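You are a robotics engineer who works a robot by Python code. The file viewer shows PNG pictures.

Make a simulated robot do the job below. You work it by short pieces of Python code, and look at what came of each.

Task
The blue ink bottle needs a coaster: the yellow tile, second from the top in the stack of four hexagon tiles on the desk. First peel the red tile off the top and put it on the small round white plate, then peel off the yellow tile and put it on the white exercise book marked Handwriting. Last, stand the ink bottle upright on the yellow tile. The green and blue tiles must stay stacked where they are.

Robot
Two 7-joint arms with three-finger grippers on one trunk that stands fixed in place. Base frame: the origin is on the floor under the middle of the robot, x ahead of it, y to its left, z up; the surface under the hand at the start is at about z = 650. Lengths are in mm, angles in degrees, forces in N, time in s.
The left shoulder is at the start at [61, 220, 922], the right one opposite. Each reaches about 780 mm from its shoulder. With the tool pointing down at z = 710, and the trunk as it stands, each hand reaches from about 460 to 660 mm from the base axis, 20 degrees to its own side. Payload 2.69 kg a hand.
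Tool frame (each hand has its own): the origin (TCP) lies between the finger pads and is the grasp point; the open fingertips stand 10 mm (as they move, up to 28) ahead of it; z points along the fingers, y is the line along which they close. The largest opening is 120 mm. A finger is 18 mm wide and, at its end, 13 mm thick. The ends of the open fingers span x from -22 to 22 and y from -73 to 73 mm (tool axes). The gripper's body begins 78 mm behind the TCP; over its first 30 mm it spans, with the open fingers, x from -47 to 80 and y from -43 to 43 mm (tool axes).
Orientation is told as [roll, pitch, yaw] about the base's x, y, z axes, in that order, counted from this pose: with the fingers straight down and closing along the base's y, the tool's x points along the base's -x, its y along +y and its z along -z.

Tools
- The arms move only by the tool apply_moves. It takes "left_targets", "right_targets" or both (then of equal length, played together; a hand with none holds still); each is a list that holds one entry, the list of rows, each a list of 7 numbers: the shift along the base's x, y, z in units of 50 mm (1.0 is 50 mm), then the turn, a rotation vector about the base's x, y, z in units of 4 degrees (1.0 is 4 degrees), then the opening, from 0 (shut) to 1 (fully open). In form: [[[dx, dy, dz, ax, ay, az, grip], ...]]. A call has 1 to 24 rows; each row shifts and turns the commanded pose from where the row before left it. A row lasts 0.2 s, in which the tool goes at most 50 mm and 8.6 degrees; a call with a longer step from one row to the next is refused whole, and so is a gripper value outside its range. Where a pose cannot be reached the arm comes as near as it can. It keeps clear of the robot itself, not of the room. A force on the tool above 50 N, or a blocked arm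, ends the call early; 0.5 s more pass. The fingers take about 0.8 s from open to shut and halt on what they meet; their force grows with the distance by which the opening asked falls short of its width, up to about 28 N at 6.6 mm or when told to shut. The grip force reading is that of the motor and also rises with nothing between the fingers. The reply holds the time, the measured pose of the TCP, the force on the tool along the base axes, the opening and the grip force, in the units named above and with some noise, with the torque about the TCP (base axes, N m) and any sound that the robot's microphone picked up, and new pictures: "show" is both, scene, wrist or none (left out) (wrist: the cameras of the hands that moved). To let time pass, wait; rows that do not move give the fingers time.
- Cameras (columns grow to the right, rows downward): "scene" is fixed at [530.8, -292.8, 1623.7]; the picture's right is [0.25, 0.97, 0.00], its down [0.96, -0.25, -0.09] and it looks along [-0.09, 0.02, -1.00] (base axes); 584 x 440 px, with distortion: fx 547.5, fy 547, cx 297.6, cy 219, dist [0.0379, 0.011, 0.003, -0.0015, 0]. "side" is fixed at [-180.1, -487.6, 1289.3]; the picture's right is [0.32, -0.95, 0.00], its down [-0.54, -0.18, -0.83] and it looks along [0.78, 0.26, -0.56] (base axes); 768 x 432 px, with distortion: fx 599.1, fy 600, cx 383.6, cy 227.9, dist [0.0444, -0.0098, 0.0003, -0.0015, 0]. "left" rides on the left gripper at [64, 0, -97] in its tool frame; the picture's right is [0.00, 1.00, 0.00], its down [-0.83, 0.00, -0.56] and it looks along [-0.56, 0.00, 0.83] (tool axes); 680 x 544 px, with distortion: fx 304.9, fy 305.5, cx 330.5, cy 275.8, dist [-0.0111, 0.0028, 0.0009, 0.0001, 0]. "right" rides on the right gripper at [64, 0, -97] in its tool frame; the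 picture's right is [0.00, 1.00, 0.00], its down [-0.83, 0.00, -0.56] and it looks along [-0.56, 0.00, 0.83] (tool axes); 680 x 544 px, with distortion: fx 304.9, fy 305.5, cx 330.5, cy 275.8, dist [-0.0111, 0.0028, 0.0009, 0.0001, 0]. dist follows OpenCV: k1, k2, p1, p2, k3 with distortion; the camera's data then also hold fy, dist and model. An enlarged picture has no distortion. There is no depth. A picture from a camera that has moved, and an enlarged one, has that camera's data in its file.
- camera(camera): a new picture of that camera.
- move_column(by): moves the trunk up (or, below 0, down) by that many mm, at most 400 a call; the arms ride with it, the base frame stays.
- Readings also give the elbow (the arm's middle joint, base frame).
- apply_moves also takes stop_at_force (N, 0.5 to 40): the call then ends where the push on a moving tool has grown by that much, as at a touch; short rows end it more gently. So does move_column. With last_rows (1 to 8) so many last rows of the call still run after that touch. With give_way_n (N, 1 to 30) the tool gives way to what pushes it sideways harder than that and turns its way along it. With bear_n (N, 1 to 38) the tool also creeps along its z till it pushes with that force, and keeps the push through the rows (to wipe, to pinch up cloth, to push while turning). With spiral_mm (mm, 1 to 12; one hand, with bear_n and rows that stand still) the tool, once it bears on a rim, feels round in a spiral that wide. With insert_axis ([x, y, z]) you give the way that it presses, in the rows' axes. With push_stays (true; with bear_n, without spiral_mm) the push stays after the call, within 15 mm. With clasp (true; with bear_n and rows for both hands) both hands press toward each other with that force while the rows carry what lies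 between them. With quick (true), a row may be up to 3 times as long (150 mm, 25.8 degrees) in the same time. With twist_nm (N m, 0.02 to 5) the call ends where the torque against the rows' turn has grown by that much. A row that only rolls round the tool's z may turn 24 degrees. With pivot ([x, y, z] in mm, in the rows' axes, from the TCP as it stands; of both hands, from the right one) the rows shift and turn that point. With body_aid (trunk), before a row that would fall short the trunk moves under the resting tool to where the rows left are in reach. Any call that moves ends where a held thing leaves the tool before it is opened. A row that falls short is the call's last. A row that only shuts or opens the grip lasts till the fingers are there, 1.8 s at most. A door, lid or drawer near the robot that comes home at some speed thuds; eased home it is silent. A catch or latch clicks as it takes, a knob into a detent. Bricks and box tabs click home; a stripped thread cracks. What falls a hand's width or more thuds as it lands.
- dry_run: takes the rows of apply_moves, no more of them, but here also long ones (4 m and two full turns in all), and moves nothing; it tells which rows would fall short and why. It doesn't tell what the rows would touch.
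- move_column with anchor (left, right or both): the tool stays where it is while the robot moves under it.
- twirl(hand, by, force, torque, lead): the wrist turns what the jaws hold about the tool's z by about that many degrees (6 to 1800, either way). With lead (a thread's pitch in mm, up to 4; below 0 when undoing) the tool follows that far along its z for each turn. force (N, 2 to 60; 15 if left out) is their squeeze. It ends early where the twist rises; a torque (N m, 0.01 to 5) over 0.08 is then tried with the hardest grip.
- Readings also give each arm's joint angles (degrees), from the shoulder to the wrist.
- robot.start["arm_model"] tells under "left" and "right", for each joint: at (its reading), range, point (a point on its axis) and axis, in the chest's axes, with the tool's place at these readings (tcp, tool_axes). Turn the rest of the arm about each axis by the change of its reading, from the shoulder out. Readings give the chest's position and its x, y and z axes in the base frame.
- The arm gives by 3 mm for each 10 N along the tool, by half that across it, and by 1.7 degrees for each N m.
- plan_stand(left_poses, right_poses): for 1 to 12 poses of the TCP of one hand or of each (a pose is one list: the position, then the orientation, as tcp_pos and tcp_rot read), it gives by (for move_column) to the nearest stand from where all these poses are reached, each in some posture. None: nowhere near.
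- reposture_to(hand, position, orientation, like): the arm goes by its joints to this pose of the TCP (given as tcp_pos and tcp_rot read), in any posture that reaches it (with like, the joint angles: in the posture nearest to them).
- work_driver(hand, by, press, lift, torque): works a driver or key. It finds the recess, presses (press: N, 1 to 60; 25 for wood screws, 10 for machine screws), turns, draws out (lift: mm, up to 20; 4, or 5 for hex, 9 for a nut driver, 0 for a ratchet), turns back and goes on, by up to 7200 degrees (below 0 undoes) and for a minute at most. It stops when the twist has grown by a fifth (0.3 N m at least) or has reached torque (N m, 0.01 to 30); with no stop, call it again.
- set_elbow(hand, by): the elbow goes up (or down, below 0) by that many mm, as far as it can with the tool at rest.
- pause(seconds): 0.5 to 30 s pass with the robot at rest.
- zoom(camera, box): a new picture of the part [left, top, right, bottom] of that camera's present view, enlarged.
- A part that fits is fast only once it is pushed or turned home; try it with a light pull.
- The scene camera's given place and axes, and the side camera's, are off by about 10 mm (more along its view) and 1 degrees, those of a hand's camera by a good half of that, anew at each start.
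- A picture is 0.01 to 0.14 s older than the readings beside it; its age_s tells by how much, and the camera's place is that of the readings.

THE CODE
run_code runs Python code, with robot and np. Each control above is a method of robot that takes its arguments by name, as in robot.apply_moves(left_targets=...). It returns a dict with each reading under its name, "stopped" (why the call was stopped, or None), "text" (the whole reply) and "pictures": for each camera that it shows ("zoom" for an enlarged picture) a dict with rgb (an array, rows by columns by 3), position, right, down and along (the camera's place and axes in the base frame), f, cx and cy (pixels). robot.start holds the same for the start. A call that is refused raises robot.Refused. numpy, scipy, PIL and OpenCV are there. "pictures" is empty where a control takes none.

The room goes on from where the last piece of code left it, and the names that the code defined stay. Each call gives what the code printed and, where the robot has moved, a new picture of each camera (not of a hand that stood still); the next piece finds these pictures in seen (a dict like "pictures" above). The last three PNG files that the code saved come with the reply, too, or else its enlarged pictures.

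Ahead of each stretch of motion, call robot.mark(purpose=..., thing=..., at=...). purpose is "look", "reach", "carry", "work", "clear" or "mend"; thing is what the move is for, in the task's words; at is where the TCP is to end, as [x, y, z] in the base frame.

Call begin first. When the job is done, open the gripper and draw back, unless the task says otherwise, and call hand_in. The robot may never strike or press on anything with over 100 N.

Request:
begin()

```text
The code runs in /workdir/runs/start0.
t: 0.0
left_tcp_pos: [403.4, -46.7, 922.1]
left_tcp_rot: [0.0, -0.1, 0.0]
left_contact_force: [-0.7, 0.0, 0.7]
left_ft_torque: [0.03, -0.01, -0.02]
left_opening: 120.2
left_finger_force: 0.1
left_joint angles: [169.6, -2.1, 66.2, 72.1, -36.6, -87.3, 61.9]
left_elbow: [262.0, 183.8, 1132.2]
right_tcp_pos: [330.7, -453.7, 987.9]
right_tcp_rot: [-0.1, -0.1, 0.0]
right_contact_force: [-0.8, -0.2, -0.5]
right_ft_torque: [0.0, -0.01, 0.02]
right_opening: 120.1
right_finger_force: 0.1
right_joint angles: [169.6, -8.8, -87.4, 83.2, 42.6, -99.9, -77.5]
right_elbow: [254.8, -200.3, 1139.3]
trunk travel left (down, up): [-294.0, 144.0]
chest position: [44.8, 0.1, 933.2]
chest axes: [[0.8569, 0.0, -0.5155], [0.0, 1.0, 0.0], [0.5155, 0.0, 0.8569]]
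at 0 s; pictures: scene, right, left, side
```

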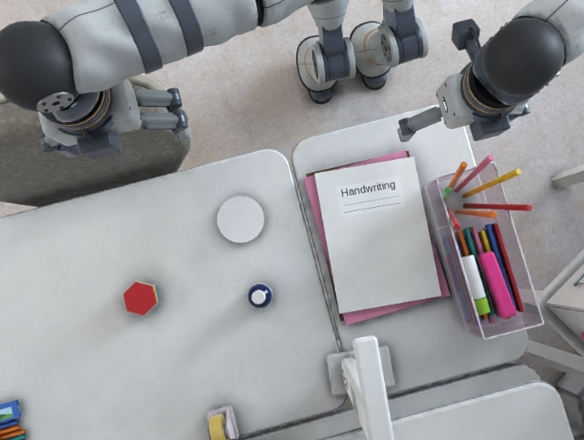

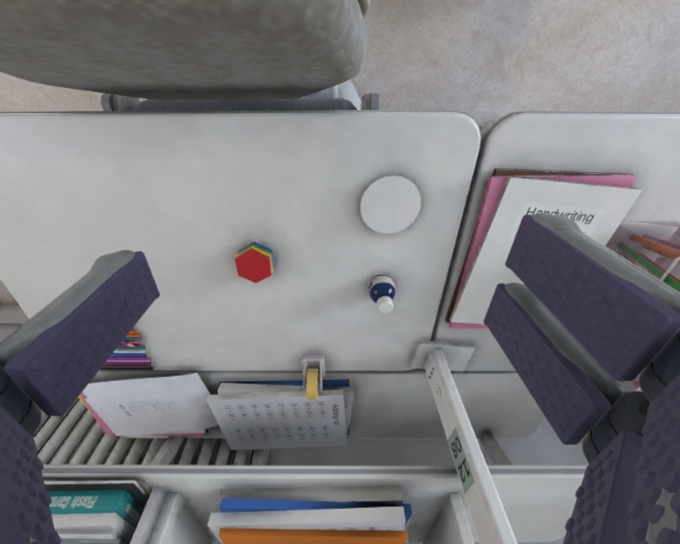

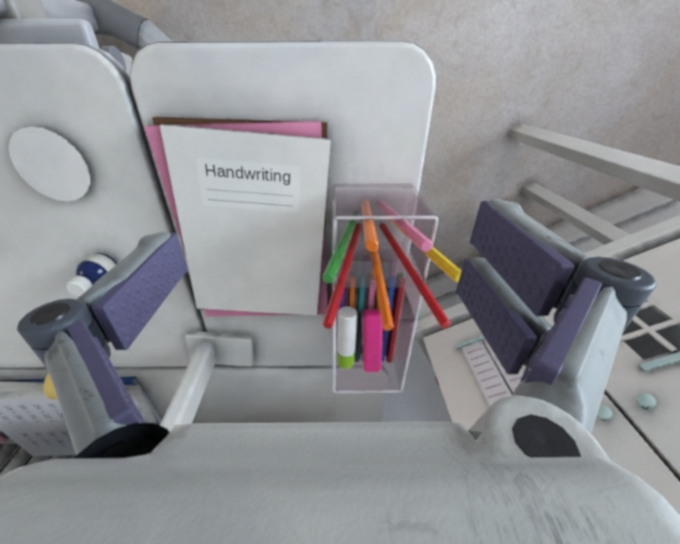

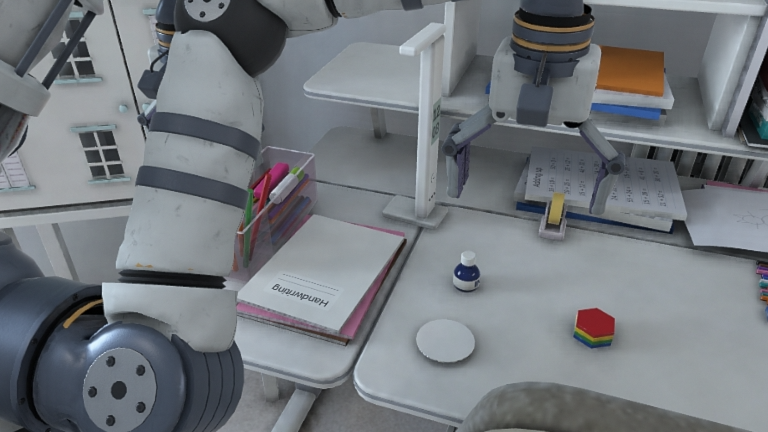

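```python
import cv2, pickle
from PIL import Image
S=robot.start
print({k:v for k,v in S.items() if k not in('pictures','text')})
for k,p in S['pictures'].items():
    print(k,{a:b for a,b in p.items() if a!='rgb'})
Z={}
Z['sc_stack']=robot.zoom(camera='scene',box=[105,270,180,326])['pictures']['zoom']
Z['sd_stack']=robot.zoom(camera='side',box=[545,298,645,358])['pictures']['zoom']
Z['r_stack']=robot.zoom(camera='right',box=[215,230,295,294])['pictures']['zoom']
for k,p in Z.items():
    print(k,p['rgb'].shape,{a:b for a,b in p.items() if a!='rgb'})
```

```text
{'stopped': None, 't': 0.0, 'left_tcp_pos': [403.4, -46.7, 922.1], 'left_tcp_rot': [0.0, -0.1, 0.0], 'left_contact_force': [-0.7, 0.0, 0.7], 'left_ft_torque': [0.03, -0.01, -0.02], 'left_opening': 120.2, 'left_finger_force': 0.1, 'left_joint angles': [169.6, -2.1, 66.2, 72.1, -36.6, -87.3, 61.9], 'left_elbow': [262.0, 183.8, 1132.2], 'right_tcp_pos': [330.7, -453.7, 987.9], 'right_tcp_rot': [-0.1, -0.1, 0.0], 'right_contact_force': [-0.8, -0.2, -0.5], 'right_ft_torque': [0.0, -0.01, 0.02], 'right_opening': 120.1, 'right_finger_force': 0.1, 'right_joint angles': [169.6, -8.8, -87.4, 83.2, 42.6, -99.9, -77.5], 'right_elbow': [254.8, -200.3, 1139.3], 'trunk travel left (down, up)': [-294.0, 144.0], 'chest position': [44.8, 0.1, 933.2], 'chest axes': [[0.8569, 0.0, -0.5155], [0.0, 1.0, 0.0], [0.5155, 0.0, 0.8569]], 'arm_model': {'left': {'at': [169.6, -2.08, 66.25, 72.07, -36.55, -87.32, 61.94], 'range': [[-66.0, 170.0], [-23.0, 147.0], [-147.0, 147.0], [2.0, 144.0], [-164.0, 164.0], [-115.0, 115.0], [-172.0, 172.0]], 'point': [[20.0, 154.2, 0.0], [20.0, 220.2, 0.0], [35.8, 217.1, 85.9], [83.6, 183.8, 283.2], [121.8, 115.0, 328.1], [199.8, -46.1, 365.1], [228.1, -46.2, 317.9]], 'axis': [[0.0, -1.0, 0.0], [-0.9836, 0.0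, 0.1806], [-0.1805, 0.0362, -0.9829], [0.9029, 0.4025, -0.1509], [-0.4268, 0.8814, -0.2025], [-0.756, -0.4706, -0.455], [-0.5158, 0.0002, 0.8567]], 'slides': [False, False, False, False, False, False, False], 'tcp': [313.4, -46.2, 176.2], 'tool_axes': [[-0.8567, -0.0001, -0.5158], [0.0, 1.0, -0.0002], [0.5158, -0.0002, -0.8567]]}, 'right': {'at': [169.6, -8.84, -87.4, 83.15, 42.56, -99.86, -77.5], 'range': [[-66.0, 170.0], [-23.0, 147.0], [-147.0, 147.0], [2.0, 144.0], [-164.0, 164.0], [-115.0, 115.0], [-172.0, 172.0]], 'point': [[20.0, -154.2, 0.0], [20.0, -220.2, 0.0], [35.6, -206.8, 84.9], [74.0, -203.4, 287.1], [86.8, -278.5, 336.1], [103.8, -454.3, 383.2], [132.2, -454.3, 336.0]], 'axis': [[0.0, -1.0, 0.0], [0.9836, 0.0, -0.1806], [0.1784, 0.1537, 0.9719], [0.9813, 0.0449, -0.1873], [0.0932, -0.9617, 0.2577], [-0.8367, -0.2159, -0.5032], [0.5157, -0.0015, -0.8568]], 'slides': [False, False, False, False, False, False, False], 'tcp': [217.5, -454.6, 194.3], 'tool_axes': [[-0.8568, 0.0005, -0.5157], [0.0012, 1.0, -0.0011], [0.5157, -0.0015, -0.8568]]}}}
scene {'position': array([ 530.8, -292.8, 1623.7]), 'right': array([0.25  , 0.9682, 0.    ]), 'down': array([ 0.9639, -0.2489, -0.0943]), 'along': array([-0.0913,  0.0236, -0.9955]), 'f': 547.5, 'cx': 297.6, 'cy': 219.0, 'fy': 547.0, 'dist': array([ 0.0379,  0.011 ,  0.003 , -0.0015,  0.    ]), 'model': 'radial', 'age_s': 0.072}
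right {'position': array([ 267.6, -456.3, 1083.5]), 'right': array([-0.0032,  1.    , -0.0019]), 'down': array([0.8311, 0.0037, 0.5561]), 'along': array([ 5.561e-01,  2.000e-04, -8.311e-01]), 'f': 304.9, 'cx': 330.5, 'cy': 275.8, 'fy': 305.5, 'dist': array([-0.0111,  0.0028,  0.0009,  0.0001,  0.    ]), 'model': 'radial', 'age_s': 0.041}
left {'position': array([ 338.6,  -46.5, 1019.7]), 'right': array([5.9e-03, 1.0e+00, 9.0e-04]), 'down': array([ 0.8311, -0.0054,  0.5562]), 'along': array([ 0.5561, -0.0025, -0.8311]), 'f': 304.9, 'cx': 330.5, 'cy': 275.8, 'fy': 305.5, 'dist': array([-0.0111,  0.0028,  0.0009,  0.0001,  0.    ]), 'model': 'radial', 'age_s': 0.04}
side {'position': array([-180.1, -487.6, 1289.3]), 'right': array([ 0.3181, -0.948 ,  0.    ]), 'down': array([-0.5356, -0.1797, -0.8252]), 'along': array([ 0.7823,  0.2625, -0.5649]), 'f': 599.1, 'cx': 383.6, 'cy': 227.9, 'fy': 600.0, 'dist': array([ 0.0444, -0.0098,  0.0003, -0.0015,  0.    ]), 'model': 'radial', 'age_s': 0.074}
sc_stack (443, 584, 3) {'position': array([ 530.8, -292.8, 1623.7]), 'right': array([0.25  , 0.9682, 0.    ]), 'down': array([ 0.9639, -0.2489, -0.0943]), 'along': array([-0.0913,  0.0236, -0.9955]), 'f': 4306.6, 'cx': 1503.6, 'cy': -395.6, 'age_s': 0.072}
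sd_stack (435, 768, 3) {'position': array([-180.1, -487.6, 1289.3]), 'right': array([ 0.3181, -0.948 ,  0.    ]), 'down': array([-0.5356, -0.1797, -0.8252]), 'along': array([ 0.7823,  0.2625, -0.5649]), 'f': 4355.4, 'cx': -1144.7, 'cy': -505.0, 'age_s': 0.074}
r_stack (545, 680, 3) {'position': array([ 267.6, -456.3, 1083.5]), 'right': array([-0.0032,  1.    , -0.0019]), 'down': array([0.8311, 0.0037, 0.5561]), 'along': array([ 5.561e-01,  2.000e-04, -8.311e-01]), 'f': 2583.8, 'cx': 980.9, 'cy': 390.1, 'age_s': 0.041}
at 0 s; pictures: 002_zoom.png, 003_zoom.png, 004_zoom.png
```

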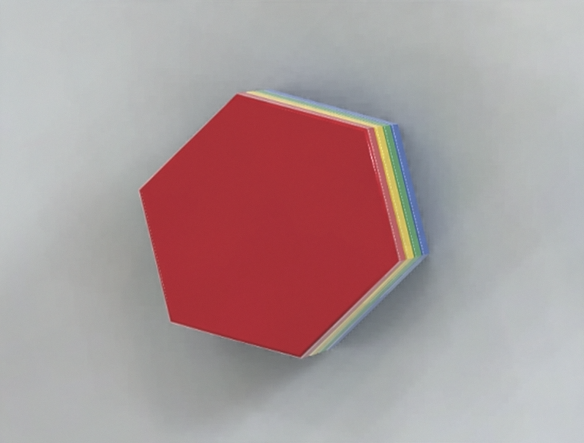

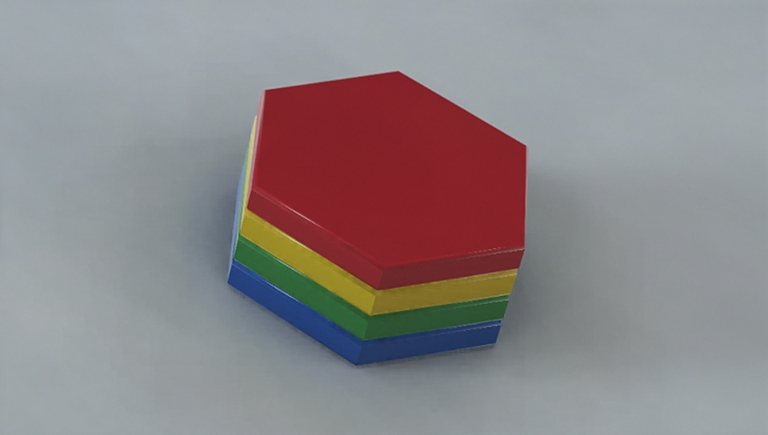

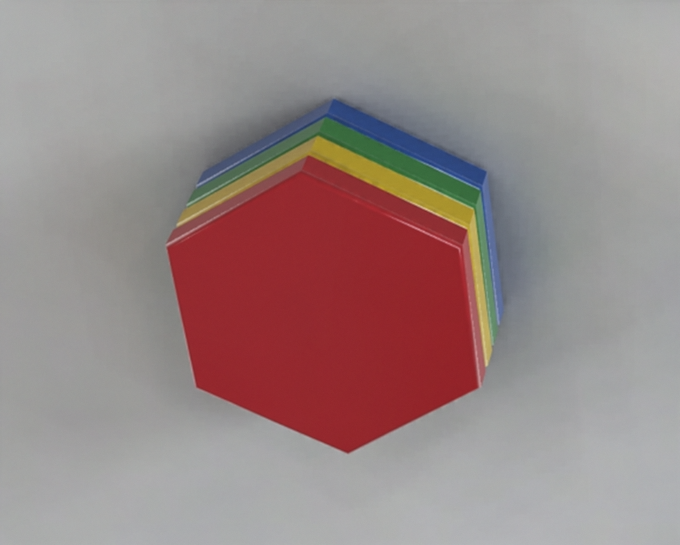

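```python
Z['sc_pb']=robot.zoom(camera='scene',box=[170,185,340,315])['pictures']['zoom']
Z['sd_pb']=robot.zoom(camera='side',box=[350,240,570,370])['pictures']['zoom']
Z['r_pb']=robot.zoom(camera='right',box=[300,168,490,320])['pictures']['zoom']
```

```text
at 0 s; pictures: 005_zoom.png, 006_zoom.png, 007_zoom.png
```

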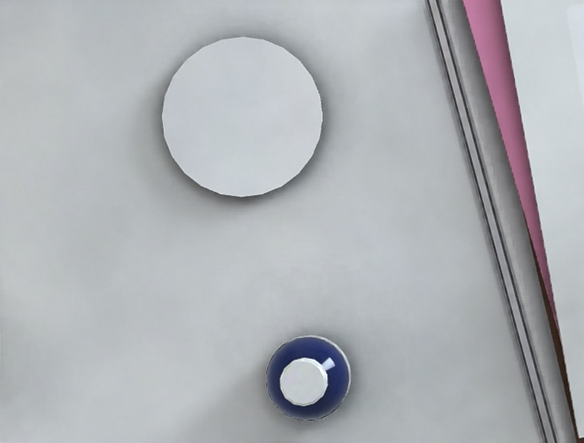

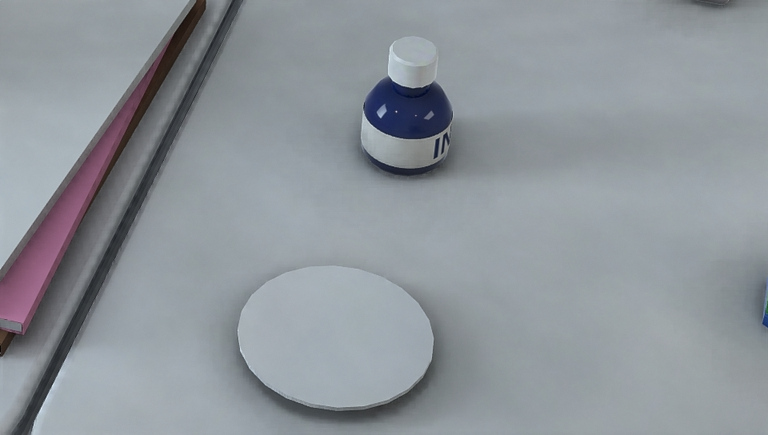

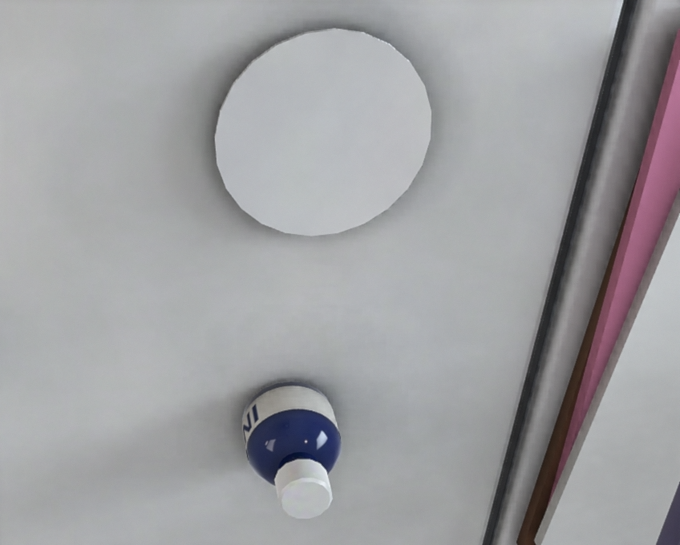

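```python
Z['sc_bk']=robot.zoom(camera='scene',box=[250,140,510,336])['pictures']['zoom']
Z['sd_bk']=robot.zoom(camera='side',box=[200,200,470,352])['pictures']['zoom']
Z['l_bk']=robot.zoom(camera='left',box=[100,105,380,329])['pictures']['zoom']
```

```text
at 0 s; pictures: 008_zoom.png, 009_zoom.png, 010_zoom.png
```

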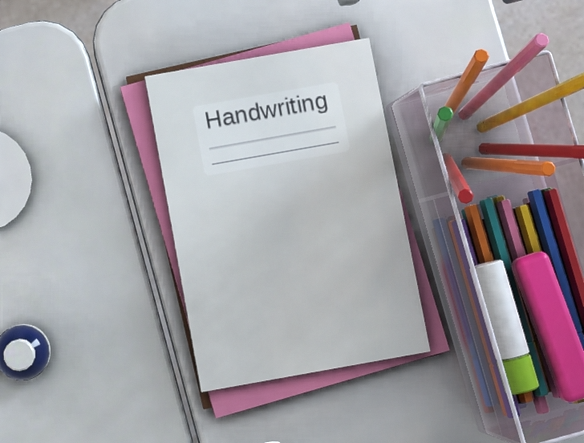

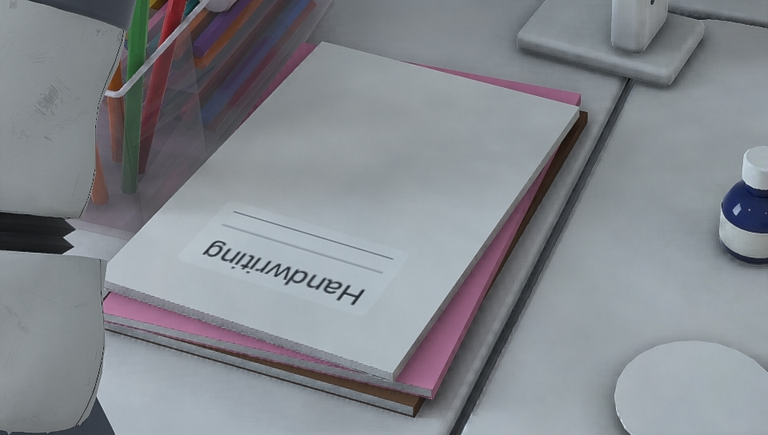

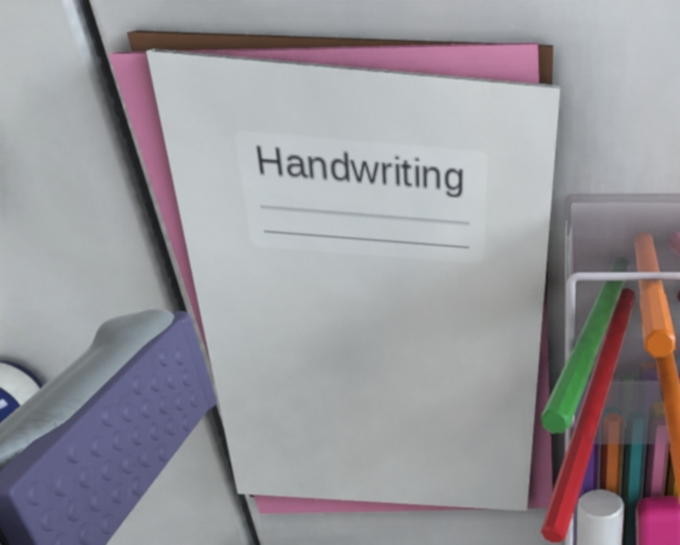

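```python
def ray(p,u,v):
    if 'dist' in p and p.get('dist') is not None:
        K=np.array([[p['f'],0,p['cx']],[0,p['fy'],p['cy']],[0,0,1.]])
        x,y=cv2.undistortPoints(np.array([[[u,v]]],float),K,np.array(p['dist']))[0,0]
    else:
        x,y=(u-p['cx'])/p['f'],(v-p['cy'])/p['f']
    d=np.array(p['along'])+x*np.array(p['right'])+y*np.array(p['down'])
    return np.array(p['position'],float),d/np.linalg.norm(d)
def tri(obs):
    A=np.zeros((3,3));b=np.zeros(3);R=[]
    for p,u,v in obs:
        o,d=ray(p,u,v);M=np.eye(3)-np.outer(d,d);A+=M;b+=M@o;R.append((M,o))
    X=np.linalg.solve(A,b)
    return X.round(1),[round(float(np.linalg.norm(M@(X-o))),1) for M,o in R]
def onz(p,u,v,z):
    o,d=ray(p,u,v);return o+d*(z-o[2])/d[2]
def proj(p,X):
    d=np.array(X,float)-p['position'];x=d@p['right']/(d@p['along']);y=d@p['down']/(d@p['along'])
    if p.get('dist') is not None:
        k1,k2,p1,p2,k3=p['dist'];r2=x*x+y*y;s=1+k1*r2+k2*r2*r2
        x,y=x*s+2*p1*x*y+p2*(r2+2*x*x),y*s+p1*(r2+2*y*y)+2*p2*x*y
        return np.array([p['cx']+p['f']*x,p['cy']+p['fy']*y])
    return np.array([p['cx']+p['f']*x,p['cy']+p['f']*y])
# hex vertices: near(-x), near +y, far +y, far, far -y, near -y
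O={}
sc=[(237,95),(367,129),(399,260),(301,357),(171,322),(139,190)]
sd=[(383,267),(252,188),(265,90),(398,70),(527,146),(524,248)]
rr=[(304,171),(461,248),(479,388),(348,453),(196,387),(167,246)]
for i in range(6):
    O['h%d'%i]=[('sc_stack',*sc[i]),('sd_stack',*sd[i]),('r_stack',*rr[i])]
O['b0']=[('sd_stack',358,365),('r_stack',333,98)]
O['b1']=[('sd_stack',228,283),('r_stack',487,171),('sc_stack',398,124)]
O['plate']=[('sc_pb',242.5,117),('sd_pb',335.5,335),('r_pb',323,133)]
O['cap']=[('sc_pb',303,382),('sd_pb',414,51),('r_pb',305,498)]
O['k0']=[('sc_bk',145,76),('sd_bk',394,374),('l_bk',147,52)]
O['k1']=[('sc_bk',370,39),('l_bk',559,87)]
O['k2']=[('sc_bk',429,351),('sd_bk',322,42),('l_bk',527,509)]
O['k3']=[('sc_bk',200,391),('sd_bk',579,107),('l_bk',238,493)]
for k,o in O.items():
    print(k,*tri([(Z[n],u,v) for n,u,v in o]))
from scipy.optimize import least_squares
from scipy.spatial.transform import Rotation as Rot
cams=['sc','sd','r','l']
def adj(p,c):
    q=dict(p);R=Rot.from_rotvec(np.radians(c[3:])).as_matrix()
    q['position']=p['position']+c[:3]
    for a in('right','down','along'):q[a]=R@p[a]
    return q
keys=list(O)
X0=np.array([tri([(Z[n],u,v) for n,u,v in O[k]])[0] for k in keys])
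def res(x):
    C=x[:24].reshape(4,6);X=x[24:].reshape(-1,3);r=[]
    for k,P in zip(keys,X):
        for n,u,v in O[k]:
            r+=list((proj(adj(Z[n],C[cams.index(n.split('_')[0])]),P)-[u,v])/1.5)
    r+=list((C/np.array([[7]*3+[.7]*3]*2+[[3.5]*3+[.4]*3]*2)).ravel())
    return np.array(r)
s=least_squares(res,np.r_[np.zeros(24),X0.ravel()])
print(s.cost);C=s.x[:24].reshape(4,6);print(C.round(2))
for k,P in zip(keys,s.x[24:].reshape(-1,3)):print(k,P.round(1))
```

```text
h0 [ 480.5 -567.4  699.2] [8.3, 4.8, 3.5]
h1 [ 494.9 -542.2  699.4] [8.5, 4.8, 3.7]
h2 [ 523.6 -542.2  700.1] [8.9, 5.4, 3.5]
h3 [ 538.  -567.1  700.1] [9.1, 5.3, 3.8]
h4 [ 523.7 -592.3  699.8] [9.0, 5.1, 3.9]
h5 [ 494.8 -592.6  699.2] [8.7, 4.8, 3.9]
b0 [ 478.8 -571.3  676.4] [0.7, 0.7]
b1 [ 494.4 -542.   673.9] [5.0, 3.5, 8.4]
plate [ 420.8 -372.2  681.7] [6.5, 5.4, 2.7]
cap [ 557.4 -372.1  733.7] [7.9, 5.8, 2.4]
k0 [ 381.1 -223.5  686.8] [6.0, 9.3, 7.0]
k1 [392.8 -48.2 695.2] [1.6, 1.6]
k2 [632.1 -72.5 693.7] [2.7, 11.2, 9.1]
k3 [ 620.8 -245.1  688.7] [4.4, 12.2, 8.9]
17.394876805251137
[[ 0.24 -0.91  7.35 -0.37 -0.33 -0.28]
 [-1.28  6.01  1.55 -0.66  0.59  0.28]
 [ 3.18  0.36 -9.33  0.01  0.18  0.05]
 [-2.92 -1.63  7.11 -0.33 -0.11 -0.12]]
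h0 [ 483.4 -570.9  688.1]
h1 [ 498.  -545.6  688. ]
h2 [ 527.2 -545.6  688.2]
h3 [ 541.8 -570.9  688.3]
h4 [ 527.4 -596.3  688.3]
h5 [ 498.  -596.6  688. ]
b0 [ 482.8 -571.4  662. ]
b1 [ 497.6 -545.5  661.8]
plate [ 422.4 -373.5  669.1]
cap [ 561.4 -373.   720.2]
k0 [ 380.3 -227.6  679. ]
k1 [395.5 -50.7 680.1]
k2 [639.1 -72.6 679.8]
k3 [ 623.9 -249.2  681.5]
at 0 s; pictures: none, as the robot has not moved
```

```python
def rows_line(p0,p1,n,g,rv=(0,0,0)):
    d=(np.array(p1,float)-np.array(p0,float))/50/n
    return [list(map(float,d))+[float(a)/4/n for a in rv]+[g] for i in range(n)]
p=S['right_tcp_pos']
W=[p,[512,-571,790],[512,-571,705],[512,-571,750],[422,-373,740],[422,-373,690],[422,-373,740],[512,-571,750],[470,-370,770],[515,-165,760],[515,-165,700],[515,-165,780],[561,-373,780],[561,-373,690]]
rows=[]
for a,b in zip(W,W[1:]):rows+=rows_line(a,b,1,0.55)
r=robot.dry_run(right_targets=[rows]);print(r)
Z['sc_ch']=robot.zoom(camera='scene',box=[0,40,260,236])['pictures']['zoom']
Z['sd_hand']=robot.zoom(camera='side',box=[360,10,720,230])['pictures']['zoom']
Z['sc_hand']=robot.zoom(camera='scene',box=[100,70,206,150])['pictures']['zoom']
```

```text
{'stopped': None, 'text': 'right hand would fall short: row 1, 2, 3, 7 (row 1: the arm is stretched; short by 22.0 mm and 0.0 degrees; another posture of the arm reaches the last pose; with body_aid the robot looks for a place from which the rows are in reach)', 'right hand would fall short': 'row 1, 2, 3, 7 (row 1: the arm is stretched; short by 22.0 mm and 0.0 degrees; another posture of the arm reaches the last pose; with body_aid the robot looks for a place from which the rows are in reach)', 'pictures': {}}
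at 0 s; pictures: scene, side, 012_zoom.png, 013_zoom.png, 014_zoom.png
```

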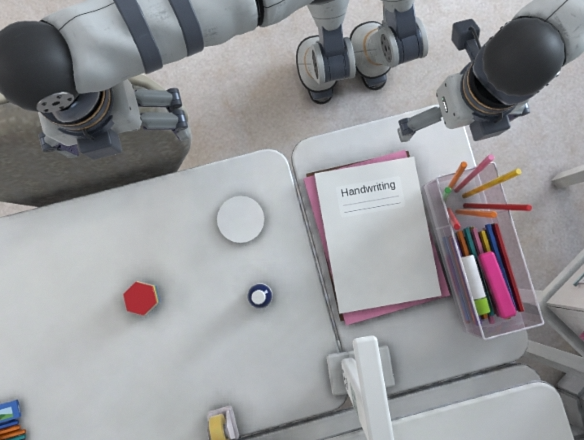

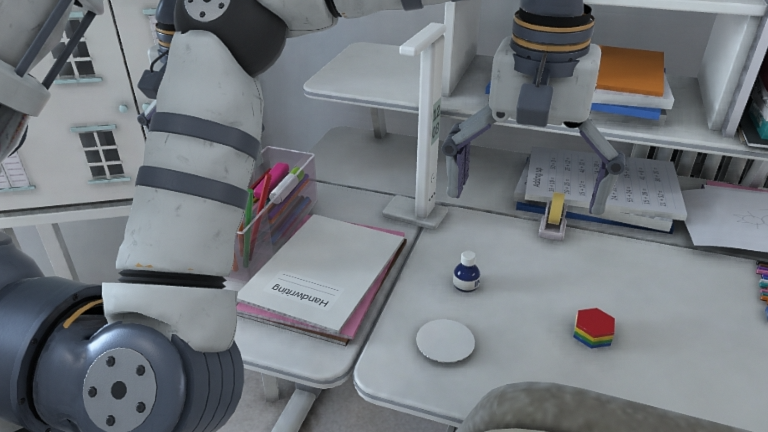

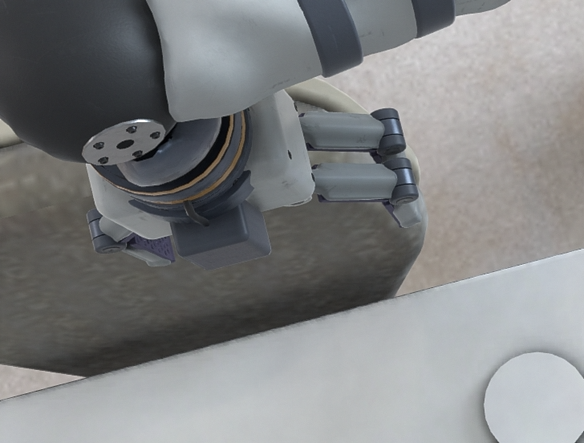

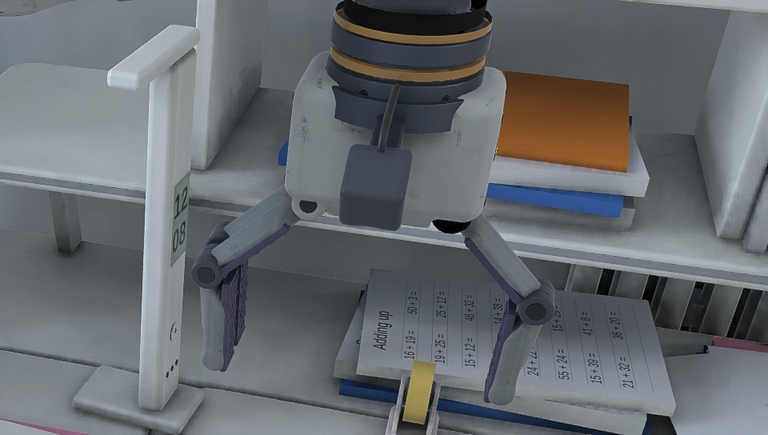

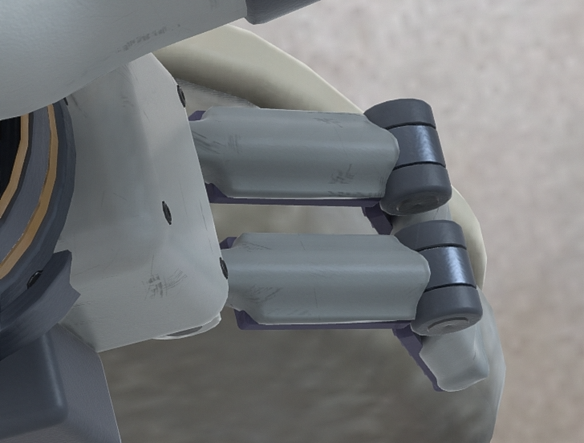

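```python
for poses in ([[512,-571,760,0,0,0],[512,-571,695,0,0,0],[422,-373,690,0,0,0],[515,-165,700,0,0,0],[515,-165,790,0,0,0],[561,-373,690,0,0,0]],
              [[522,-581,790,0,0,0],[522,-581,695,0,0,0],[422,-373,690,0,0,0],[515,-165,700,0,0,0],[515,-165,790,0,0,0],[561,-373,690,0,0,0]],
              [[532,-591,790,0,0,0],[532,-591,695,0,0,0],[422,-373,690,0,0,0],[515,-165,700,0,0,0],[515,-165,790,0,0,0],[561,-373,690,0,0,0]]):
    print(robot.plan_stand(right_poses=poses))
for z in (790,750,720,700):
    print(z,robot.dry_run(right_targets=[rows_line(S['right_tcp_pos'],[512,-571,z],1,.55)])['text'])
AM=S['arm_model']
def fk(hand,q,r):
    m=AM[hand];R=np.eye(3);t=np.zeros(3);pts=[]
    for i in range(7):
        P=np.array(m['point'][i]);pts.append(R@P+t)
        Ri=Rot.from_rotvec(np.radians(q[i]-m['at'][i])*np.array(m['axis'][i])).as_matrix()
        t=t+R@(P-Ri@P);R=R@Ri
    pts.append(R@np.array(m['tcp'])+t)
    A=np.array(r['chest axes']).T
    return (np.array(pts)@A.T+r['chest position']).round(0)
print(fk('right',S['right_joint angles'],S));print(fk('left',S['left_joint angles'],S))
P=S['pictures']
print('lamp tip',tri([(P['scene'],365,338),(P['side'],406,47)]))
print('pencil red',tri([(P['scene'],530,207),(P['left'],446,324)]),'yellow',tri([(P['scene'],520,172),(P['left'],457,277)]),'pink',tri([(P['scene'],492,158),(P['left'],427,245)]),'orange',tri([(P['scene'],464,165),(P['left'],372,247)]))
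```

```text
{'stopped': None, 'text': 'by: None', 'by': None, 'pictures': {}}
{'stopped': None, 'text': 'by: None', 'by': None, 'pictures': {}}
{'stopped': None, 'text': 'by: None', 'by': None, 'pictures': {}}
790 right hand would fall short: row 1 (row 1: the arm is stretched; short by 22.0 mm and 0.0 degrees; no clear posture reaches the last pose from here; it does with the tool turned by [-11.0, -11.0, 0.0] degrees about the base axes; with body_aid the robot looks for a place from which the rows are in reach)
750 right hand would fall short: row 1 (row 1: the arm is stretched; short by 15.0 mm and 0.0 degrees; no clear posture reaches the last pose from here; it does with the tool turned by [-11.0, -11.0, 0.0] degrees about the base axes; with body_aid the robot looks for a place from which the rows are in reach)
720 right hand would fall short: row 1 (row 1: the arm is stretched; short by 12.0 mm and 0.0 degrees; no clear posture reaches the last pose from here; it does with the tool turned by [-11.0, -11.0, 0.0] degrees about the base axes; with body_aid the robot looks for a place from which the rows are in reach)
700 right hand would fall short: row 1 (row 1: the arm is stretched; short by 13.0 mm and 0.0 degrees; no clear posture reaches the last pose from here; it does with the tool turned by [-11.0, -11.0, 0.0] degrees about the base axes; with body_aid the robot looks for a place from which the rows are in reach)
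[[  62. -154.  923.]
 [  62. -220.  923.]
 [ 119. -207.  988.]
 [ 256. -204. 1141.]
 [ 292. -279. 1176.]
 [ 331. -455. 1208.]
 [ 331. -454. 1153.]
 [ 331. -454.  987.]]
[[  62.  154.  923.]
 [  62.  220.  923.]
 [ 120.  217.  988.]
 [ 262.  184. 1133.]
 [ 318.  115. 1151.]
 [ 404.  -46. 1143.]
 [ 404.  -46. 1088.]
 [ 404.  -46.  922.]]
lamp tip (array([ 619.9, -246.1, 1023.5]), [5.8, 5.8])
pencil red (array([525.1,  58.2, 819.8]), [3.2, 3.2]) yellow (array([472.1,  55.9, 824.2]), [4.4, 4.4]) pink (array([441.6,  23.6, 827.8]), [1.9, 1.9]) orange (array([441.6, -17.5, 829.5]), [0.1, 0.1])
at 0 s; pictures: scene, side
```

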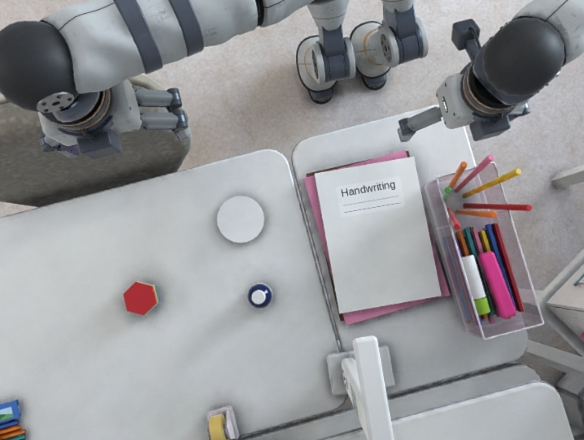

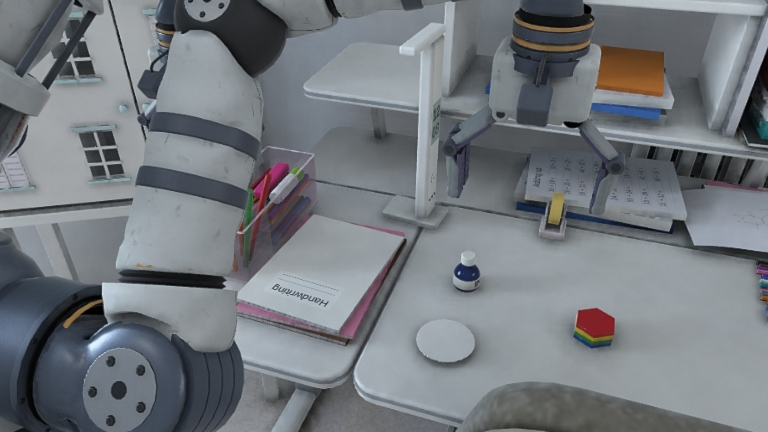

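```python
for z in (705,740):
  for xy in ([495,-558],[500,-562],[504,-565],[508,-568],[512,-571],[520,-575]):
    print(z,xy,robot.plan_stand(right_poses=[xy+[z,0,0,0]])['by'],end=' | ')
  print()
def Rt(rpy): return Rot.from_euler('xyz',rpy,degrees=True)
for yaw in (0,-60):
  for pit in (0,-3,-4,-5,-6,-8,-10):
    rv=np.degrees(Rt([0,pit,yaw]).as_rotvec())
    rows=rows_line(S['right_tcp_pos'],[512,-571,750],1,.55,rv)+rows_line([512,-571,750],[512,-571,705],1,.55)
    print(yaw,pit,robot.dry_run(right_targets=[rows])['text'][:130])
m=AM['right'];pp=np.array(m['point']);print(np.linalg.norm(pp[3]-pp[1]),np.linalg.norm(pp[5]-pp[3]),np.linalg.norm(pp[5]-m['tcp']))
```

```text
705 [495, -558] None | 705 [500, -562] None | 705 [504, -565] None | 705 [508, -568] None | 705 [512, -571] None | 705 [520, -575] None | 
740 [495, -558] None | 740 [500, -562] None | 740 [504, -565] None | 740 [508, -568] None | 740 [512, -571] None | 740 [520, -575] None | 
0 0 right hand would fall short: row 1, 2 (row 1: the arm is stretched; short by 15.0 mm and 0.0 degrees; no clear posture reaches the
0 -3 every row is in reach
0 -4 every row is in reach
0 -5 every row is in reach
0 -6 every row is in reach
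0 -8 every row is in reach
0 -10 every row is in reach
-60 0 right hand would fall short: row 1, 2 (row 1: the arm is stretched; short by 16.0 mm and 3.0 degrees; no clear posture reaches the
-60 -3 every row is in reach
-60 -4 every row is in reach
-60 -5 every row is in reach
-60 -6 every row is in reach
-60 -8 every row is in reach
-60 -10 every row is in reach
292.61689971701907 270.32214115754556 220.4790012676944
at 0 s; pictures: scene, side
```

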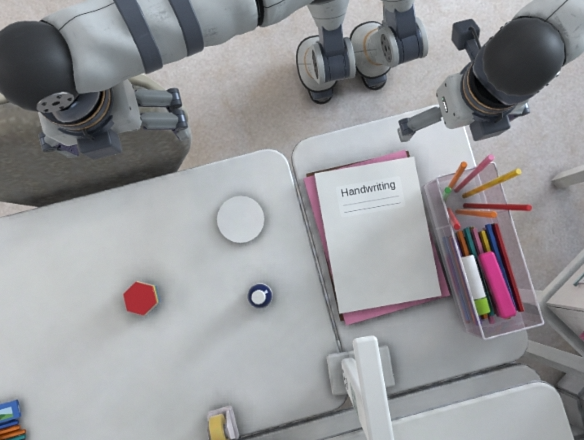

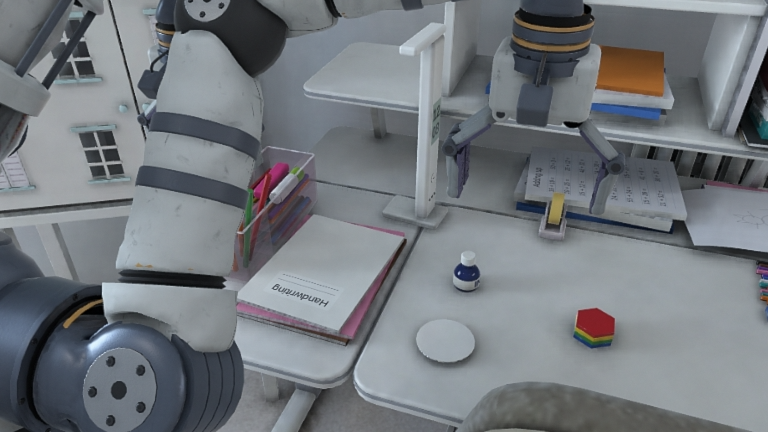

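```python
u=np.array([451,-351.]);u/=np.linalg.norm(u)
for d in (450,500,520,530,540,545,550):
    xy=(np.array([61,-220])+u*d).round(0).tolist()
    print(d,xy,robot.plan_stand(right_poses=[xy+[705,0,0,0]])['by'])
for pit in (-1,-2,-3,-4,-5):
  for xy in ([512,-571],[518,-574]):
    rv=np.degrees(Rt([0,pit,0]).as_rotvec())
    rows=rows_line(S['right_tcp_pos'],xy+[730],1,.55,rv)+rows_line(xy+[730],xy+[695],1,.55)
    print(pit,xy,robot.dry_run(right_targets=[rows])['text'][:110])
```

```text
450 [416.0, -496.0] 0.0
500 [456.0, -527.0] 0.0
520 [471.0, -539.0] 0.0
530 [479.0, -546.0] 0.0
540 [487.0, -552.0] None
545 [491.0, -555.0] None
550 [495.0, -558.0] None
-1 [512, -571] right hand would fall short: row 1, 2 (row 1: the arm is stretched; short by 8.0 mm and 0.0 degrees; the last 
-1 [518, -574] right hand would fall short: row 1, 2 (row 1: the arm is stretched; short by 19.0 mm and 0.0 degrees; no clear
-2 [512, -571] right hand would fall short: row 2 (row 2: the arm is stretched; short by 12.0 mm and 0.0 degrees; the last po
-2 [518, -574] right hand would fall short: row 1, 2 (row 1: the arm is stretched; short by 13.0 mm and 0.0 degrees; no clear
-3 [512, -571] every row is in reach
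-3 [518, -574] right hand would fall short: row 1, 2 (row 1: the arm is stretched; short by 9.0 mm and 0.0 degrees; the last 
-4 [512, -571] every row is in reach
-4 [518, -574] right hand would fall short: row 1, 2 (row 1: the arm is stretched; short by 4.0 mm and 0.0 degrees; the last 
-5 [512, -571] every row is in reach
-5 [518, -574] every row is in reach
at 0 s; pictures: scene, side
```

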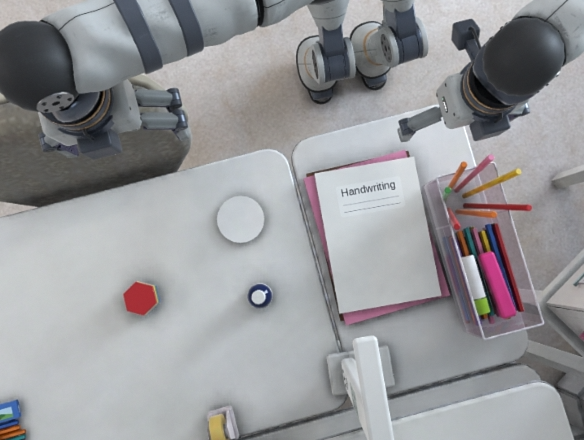

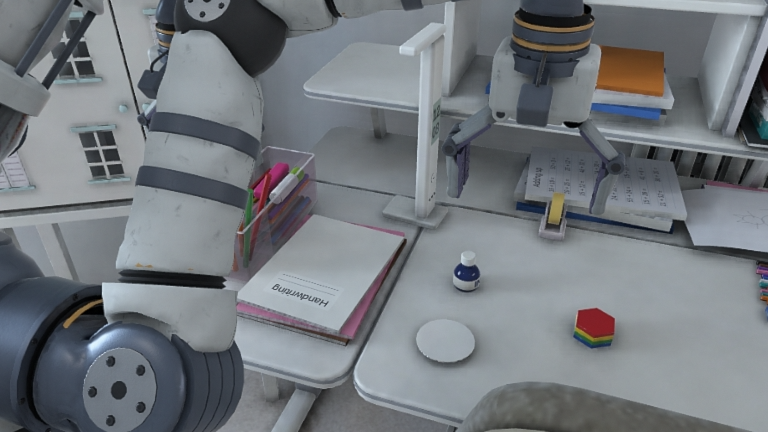

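```python
Z['r_f1']=robot.zoom(camera='right',box=[70,225,190,321])['pictures']['zoom']
Z['r_f2']=robot.zoom(camera='right',box=[460,200,630,336])['pictures']['zoom']
Z['sd_f']=robot.zoom(camera='side',box=[430,115,640,233])['pictures']['zoom']
```

```text
at 0 s; pictures: 069_zoom.png, 070_zoom.png, 071_zoom.png
```

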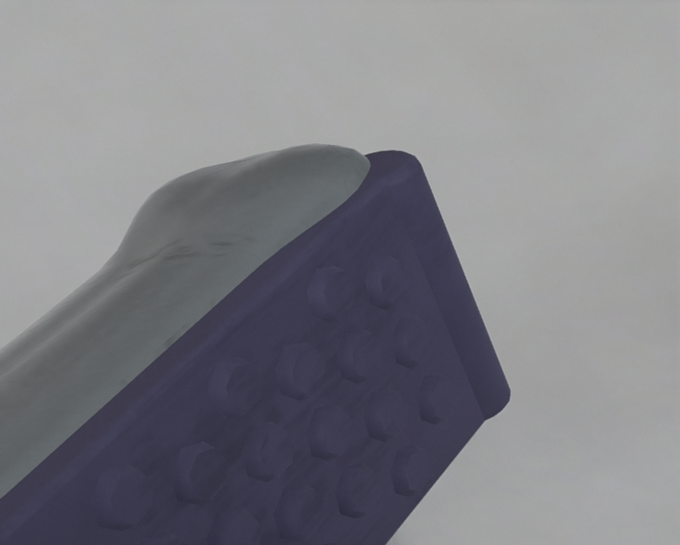

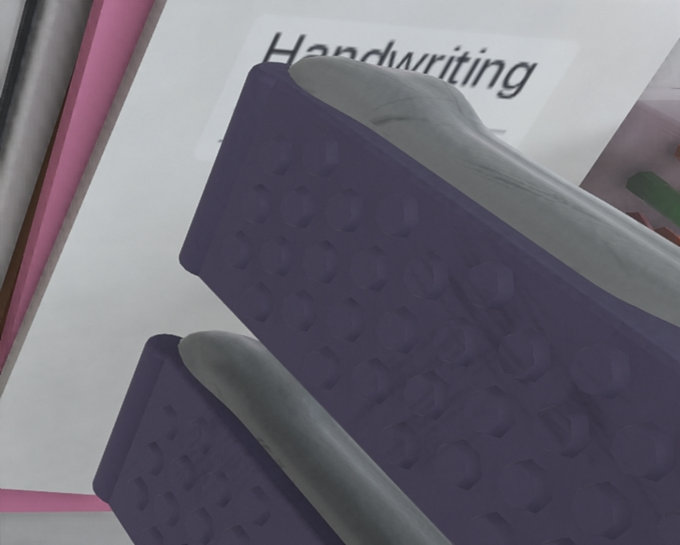

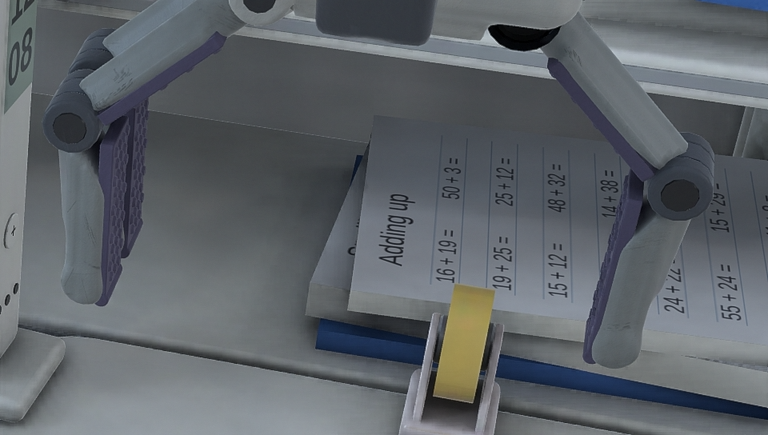

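```python
from scipy.interpolate import CubicSpline
CMD={'p':np.array(S['right_tcp_pos'],float),'R':Rt(S['right_tcp_rot']),'g':1.0}
LOG=[]
def show(r):
    for k in ('stopped','t','right_tcp_pos','right_tcp_rot','right_contact_force','right_ft_torque','right_opening','right_finger_force','right_joint angles','right_elbow','chest position'):
        print(k,r.get(k))
    for k in r:
        if not k.startswith(('left_','right_tcp','right_con','right_ft','right_op','right_fi','right_j','right_e','chest','trunk')) and k not in('stopped','t','text','pictures'):print('*',k,r[k])
def plan(pts,n,rpy=None,g=None,gspan=(0,1)):
    # Bezier path through control points, eased in time
    ctrl=np.array([CMD['p']]+[np.array(q,float) for q in pts])
    def bez(t):
        c=ctrl.copy()
        while len(c)>1:c=c[:-1]*(1-t)+c[1:]*t
        return c[0]
    T=np.linspace(0,1,300);B=np.array([bez(t) for t in T]);L=np.r_[0,np.cumsum(np.linalg.norm(np.diff(B,axis=0),axis=1))]
    tt=np.linspace(0,1,n+1);s=0.5-0.5*np.cos(np.pi*tt)
    Q=np.array([np.interp(s*L[-1],L,B[:,i]) for i in range(3)]).T
    R1=CMD['R'] if rpy is None else Rt(rpy)
    rv=np.degrees((R1*CMD['R'].inv()).as_rotvec())
    g1=CMD['g'] if g is None else g
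    rows=[]
    for i in range(n):
        a=np.clip((tt[i+1]-gspan[0])/(gspan[1]-gspan[0]),0,1)
        rows.append([float(x) for x in (Q[i+1]-Q[i])/50]+[float(x) for x in rv*(s[i+1]-s[i])/4]+[float(CMD['g']+(g1-CMD['g'])*a)])
    return rows,Q,R1,g1
def go(pts,n,rpy=None,g=None,gspan=(0,1),**kw):
    rows,Q,R1,g1=plan(pts,n,rpy,g,gspan)
    d=robot.dry_run(right_targets=[rows])['text']
    if 'every row' not in d:
        print('NOT MOVED:',d);return None
    r=robot.apply_moves(right_targets=[rows],**kw)
    CMD.update(p=Q[-1].copy(),R=R1,g=g1)
    if r['stopped']:CMD.update(p=np.array(r['right_tcp_pos'],float),R=Rt(r['right_tcp_rot']))
    LOG.append(r);show(r);return r
tgt=[503,-569,760]
robot.mark(purpose='reach',thing='red tile',at=tgt)
r1=go([[480,-555,850],tgt],12,rpy=[0,-6,0],g=62/120,gspan=(0.1,0.7))
```

```text
stopped None
t 2.9
right_tcp_pos [502.2, -569.1, 759.0]
right_tcp_rot [-0.1, -5.8, -0.2]
right_contact_force [-0.3, 0.1, 0.4]
right_ft_torque [0.02, 0.0, -0.01]
right_opening 61.4
right_finger_force 0.0
right_joint angles [135.8, 22.1, -72.1, 38.3, 67.9, -83.6, -57.8]
right_elbow [313.9, -355.0, 980.8]
chest position [44.9, 0.0, 933.1]
* right joints allow a turn about the tool's z of [230.0, -120.0]
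at 3 s; pictures: scene, right, side
```

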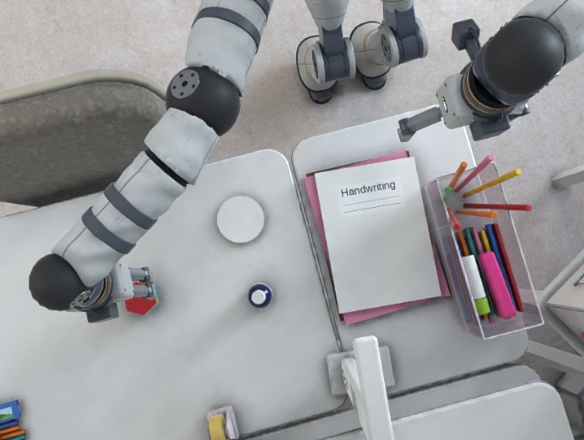

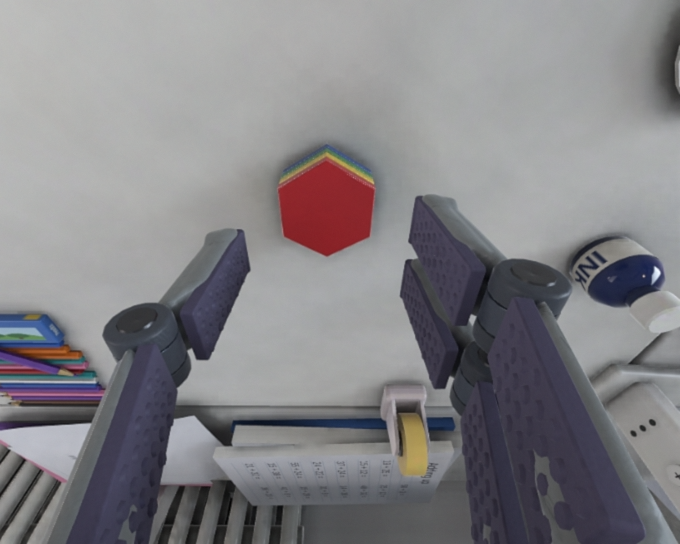

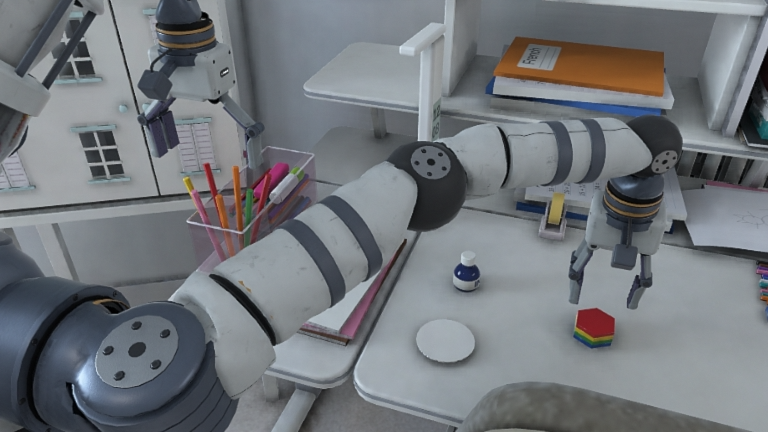

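```python
seen1=seen
Z['r1_stack']=robot.zoom(camera='right',box=[252,140,402,260])['pictures']['zoom']
Z['r1_f1']=robot.zoom(camera='right',box=[170,210,290,306])['pictures']['zoom']
Z['r1_f2']=robot.zoom(camera='right',box=[365,185,525,313])['pictures']['zoom']
for k in ('r1_stack','r1_f1','r1_f2'):print({a:b for a,b in Z[k].items() if a!='rgb'})
```

```text
{'position': array([ 428.1, -568.6,  848. ]), 'right': array([-0.0041,  1.    , -0.0036]), 'down': array([0.7707, 0.0055, 0.6372]), 'along': array([ 6.372e-01, -1.000e-04, -7.708e-01]), 'f': 1377.2, 'cx': 355.9, 'cy': 615.6, 'age_s': 0.025}
{'position': array([ 428.1, -568.6,  848. ]), 'right': array([-0.0041,  1.    , -0.0036]), 'down': array([0.7707, 0.0055, 0.6372]), 'along': array([ 6.372e-01, -1.000e-04, -7.708e-01]), 'f': 1718.9, 'cx': 908.4, 'cy': 373.7, 'age_s': 0.025}
{'position': array([ 428.1, -568.6,  848. ]), 'right': array([-0.0041,  1.    , -0.0036]), 'down': array([0.7707, 0.0055, 0.6372]), 'along': array([ 6.372e-01, -1.000e-04, -7.708e-01]), 'f': 1287.9, 'cx': -145.9, 'cy': 386.7, 'age_s': 0.025}
at 3 s; pictures: 075_zoom.png, 076_zoom.png, 077_zoom.png
```

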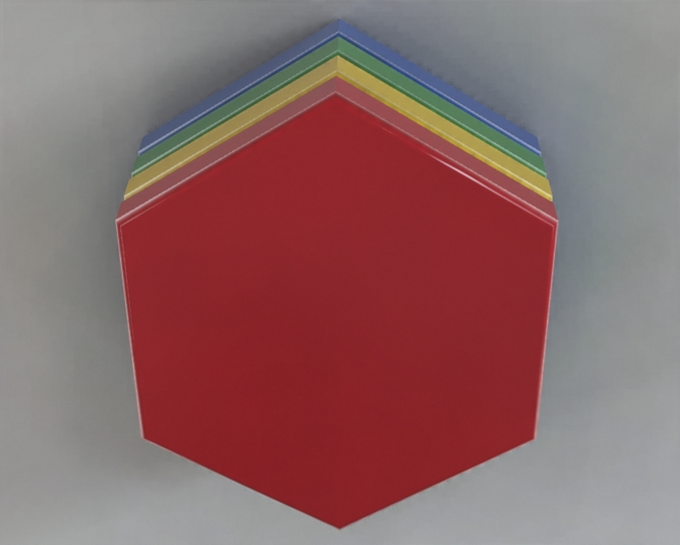

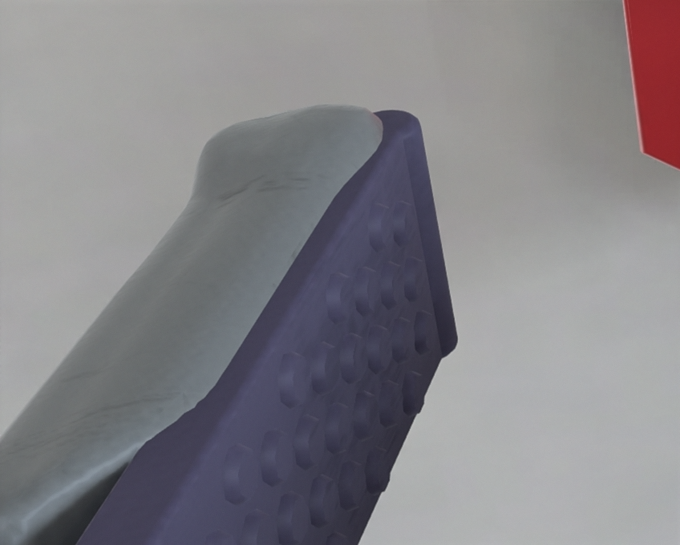

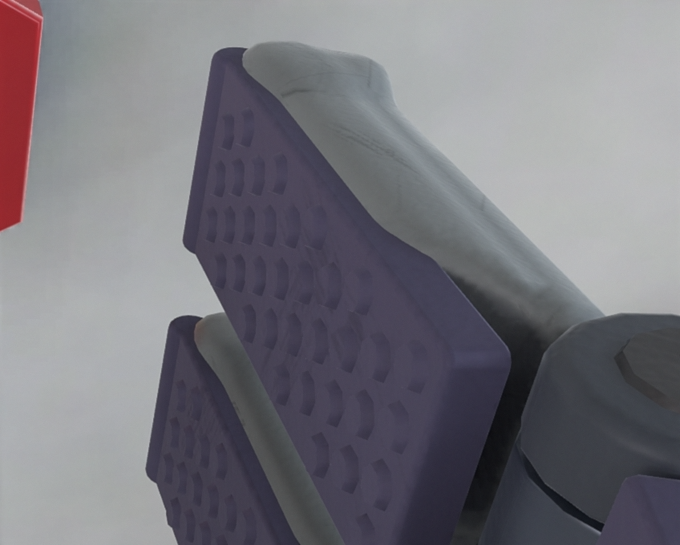

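```python
Z['sd_f1']=robot.zoom(camera='side',box=[550,250,678,322])['pictures']['zoom']
Z['r1_bot']=robot.zoom(camera='right',box=[545,228,680,336])['pictures']['zoom']
Z['sc_f1']=robot.zoom(camera='scene',box=[100,256,185,320])['pictures']['zoom']
```

```text
at 3 s; pictures: 078_zoom.png, 079_zoom.png, 080_zoom.png
```

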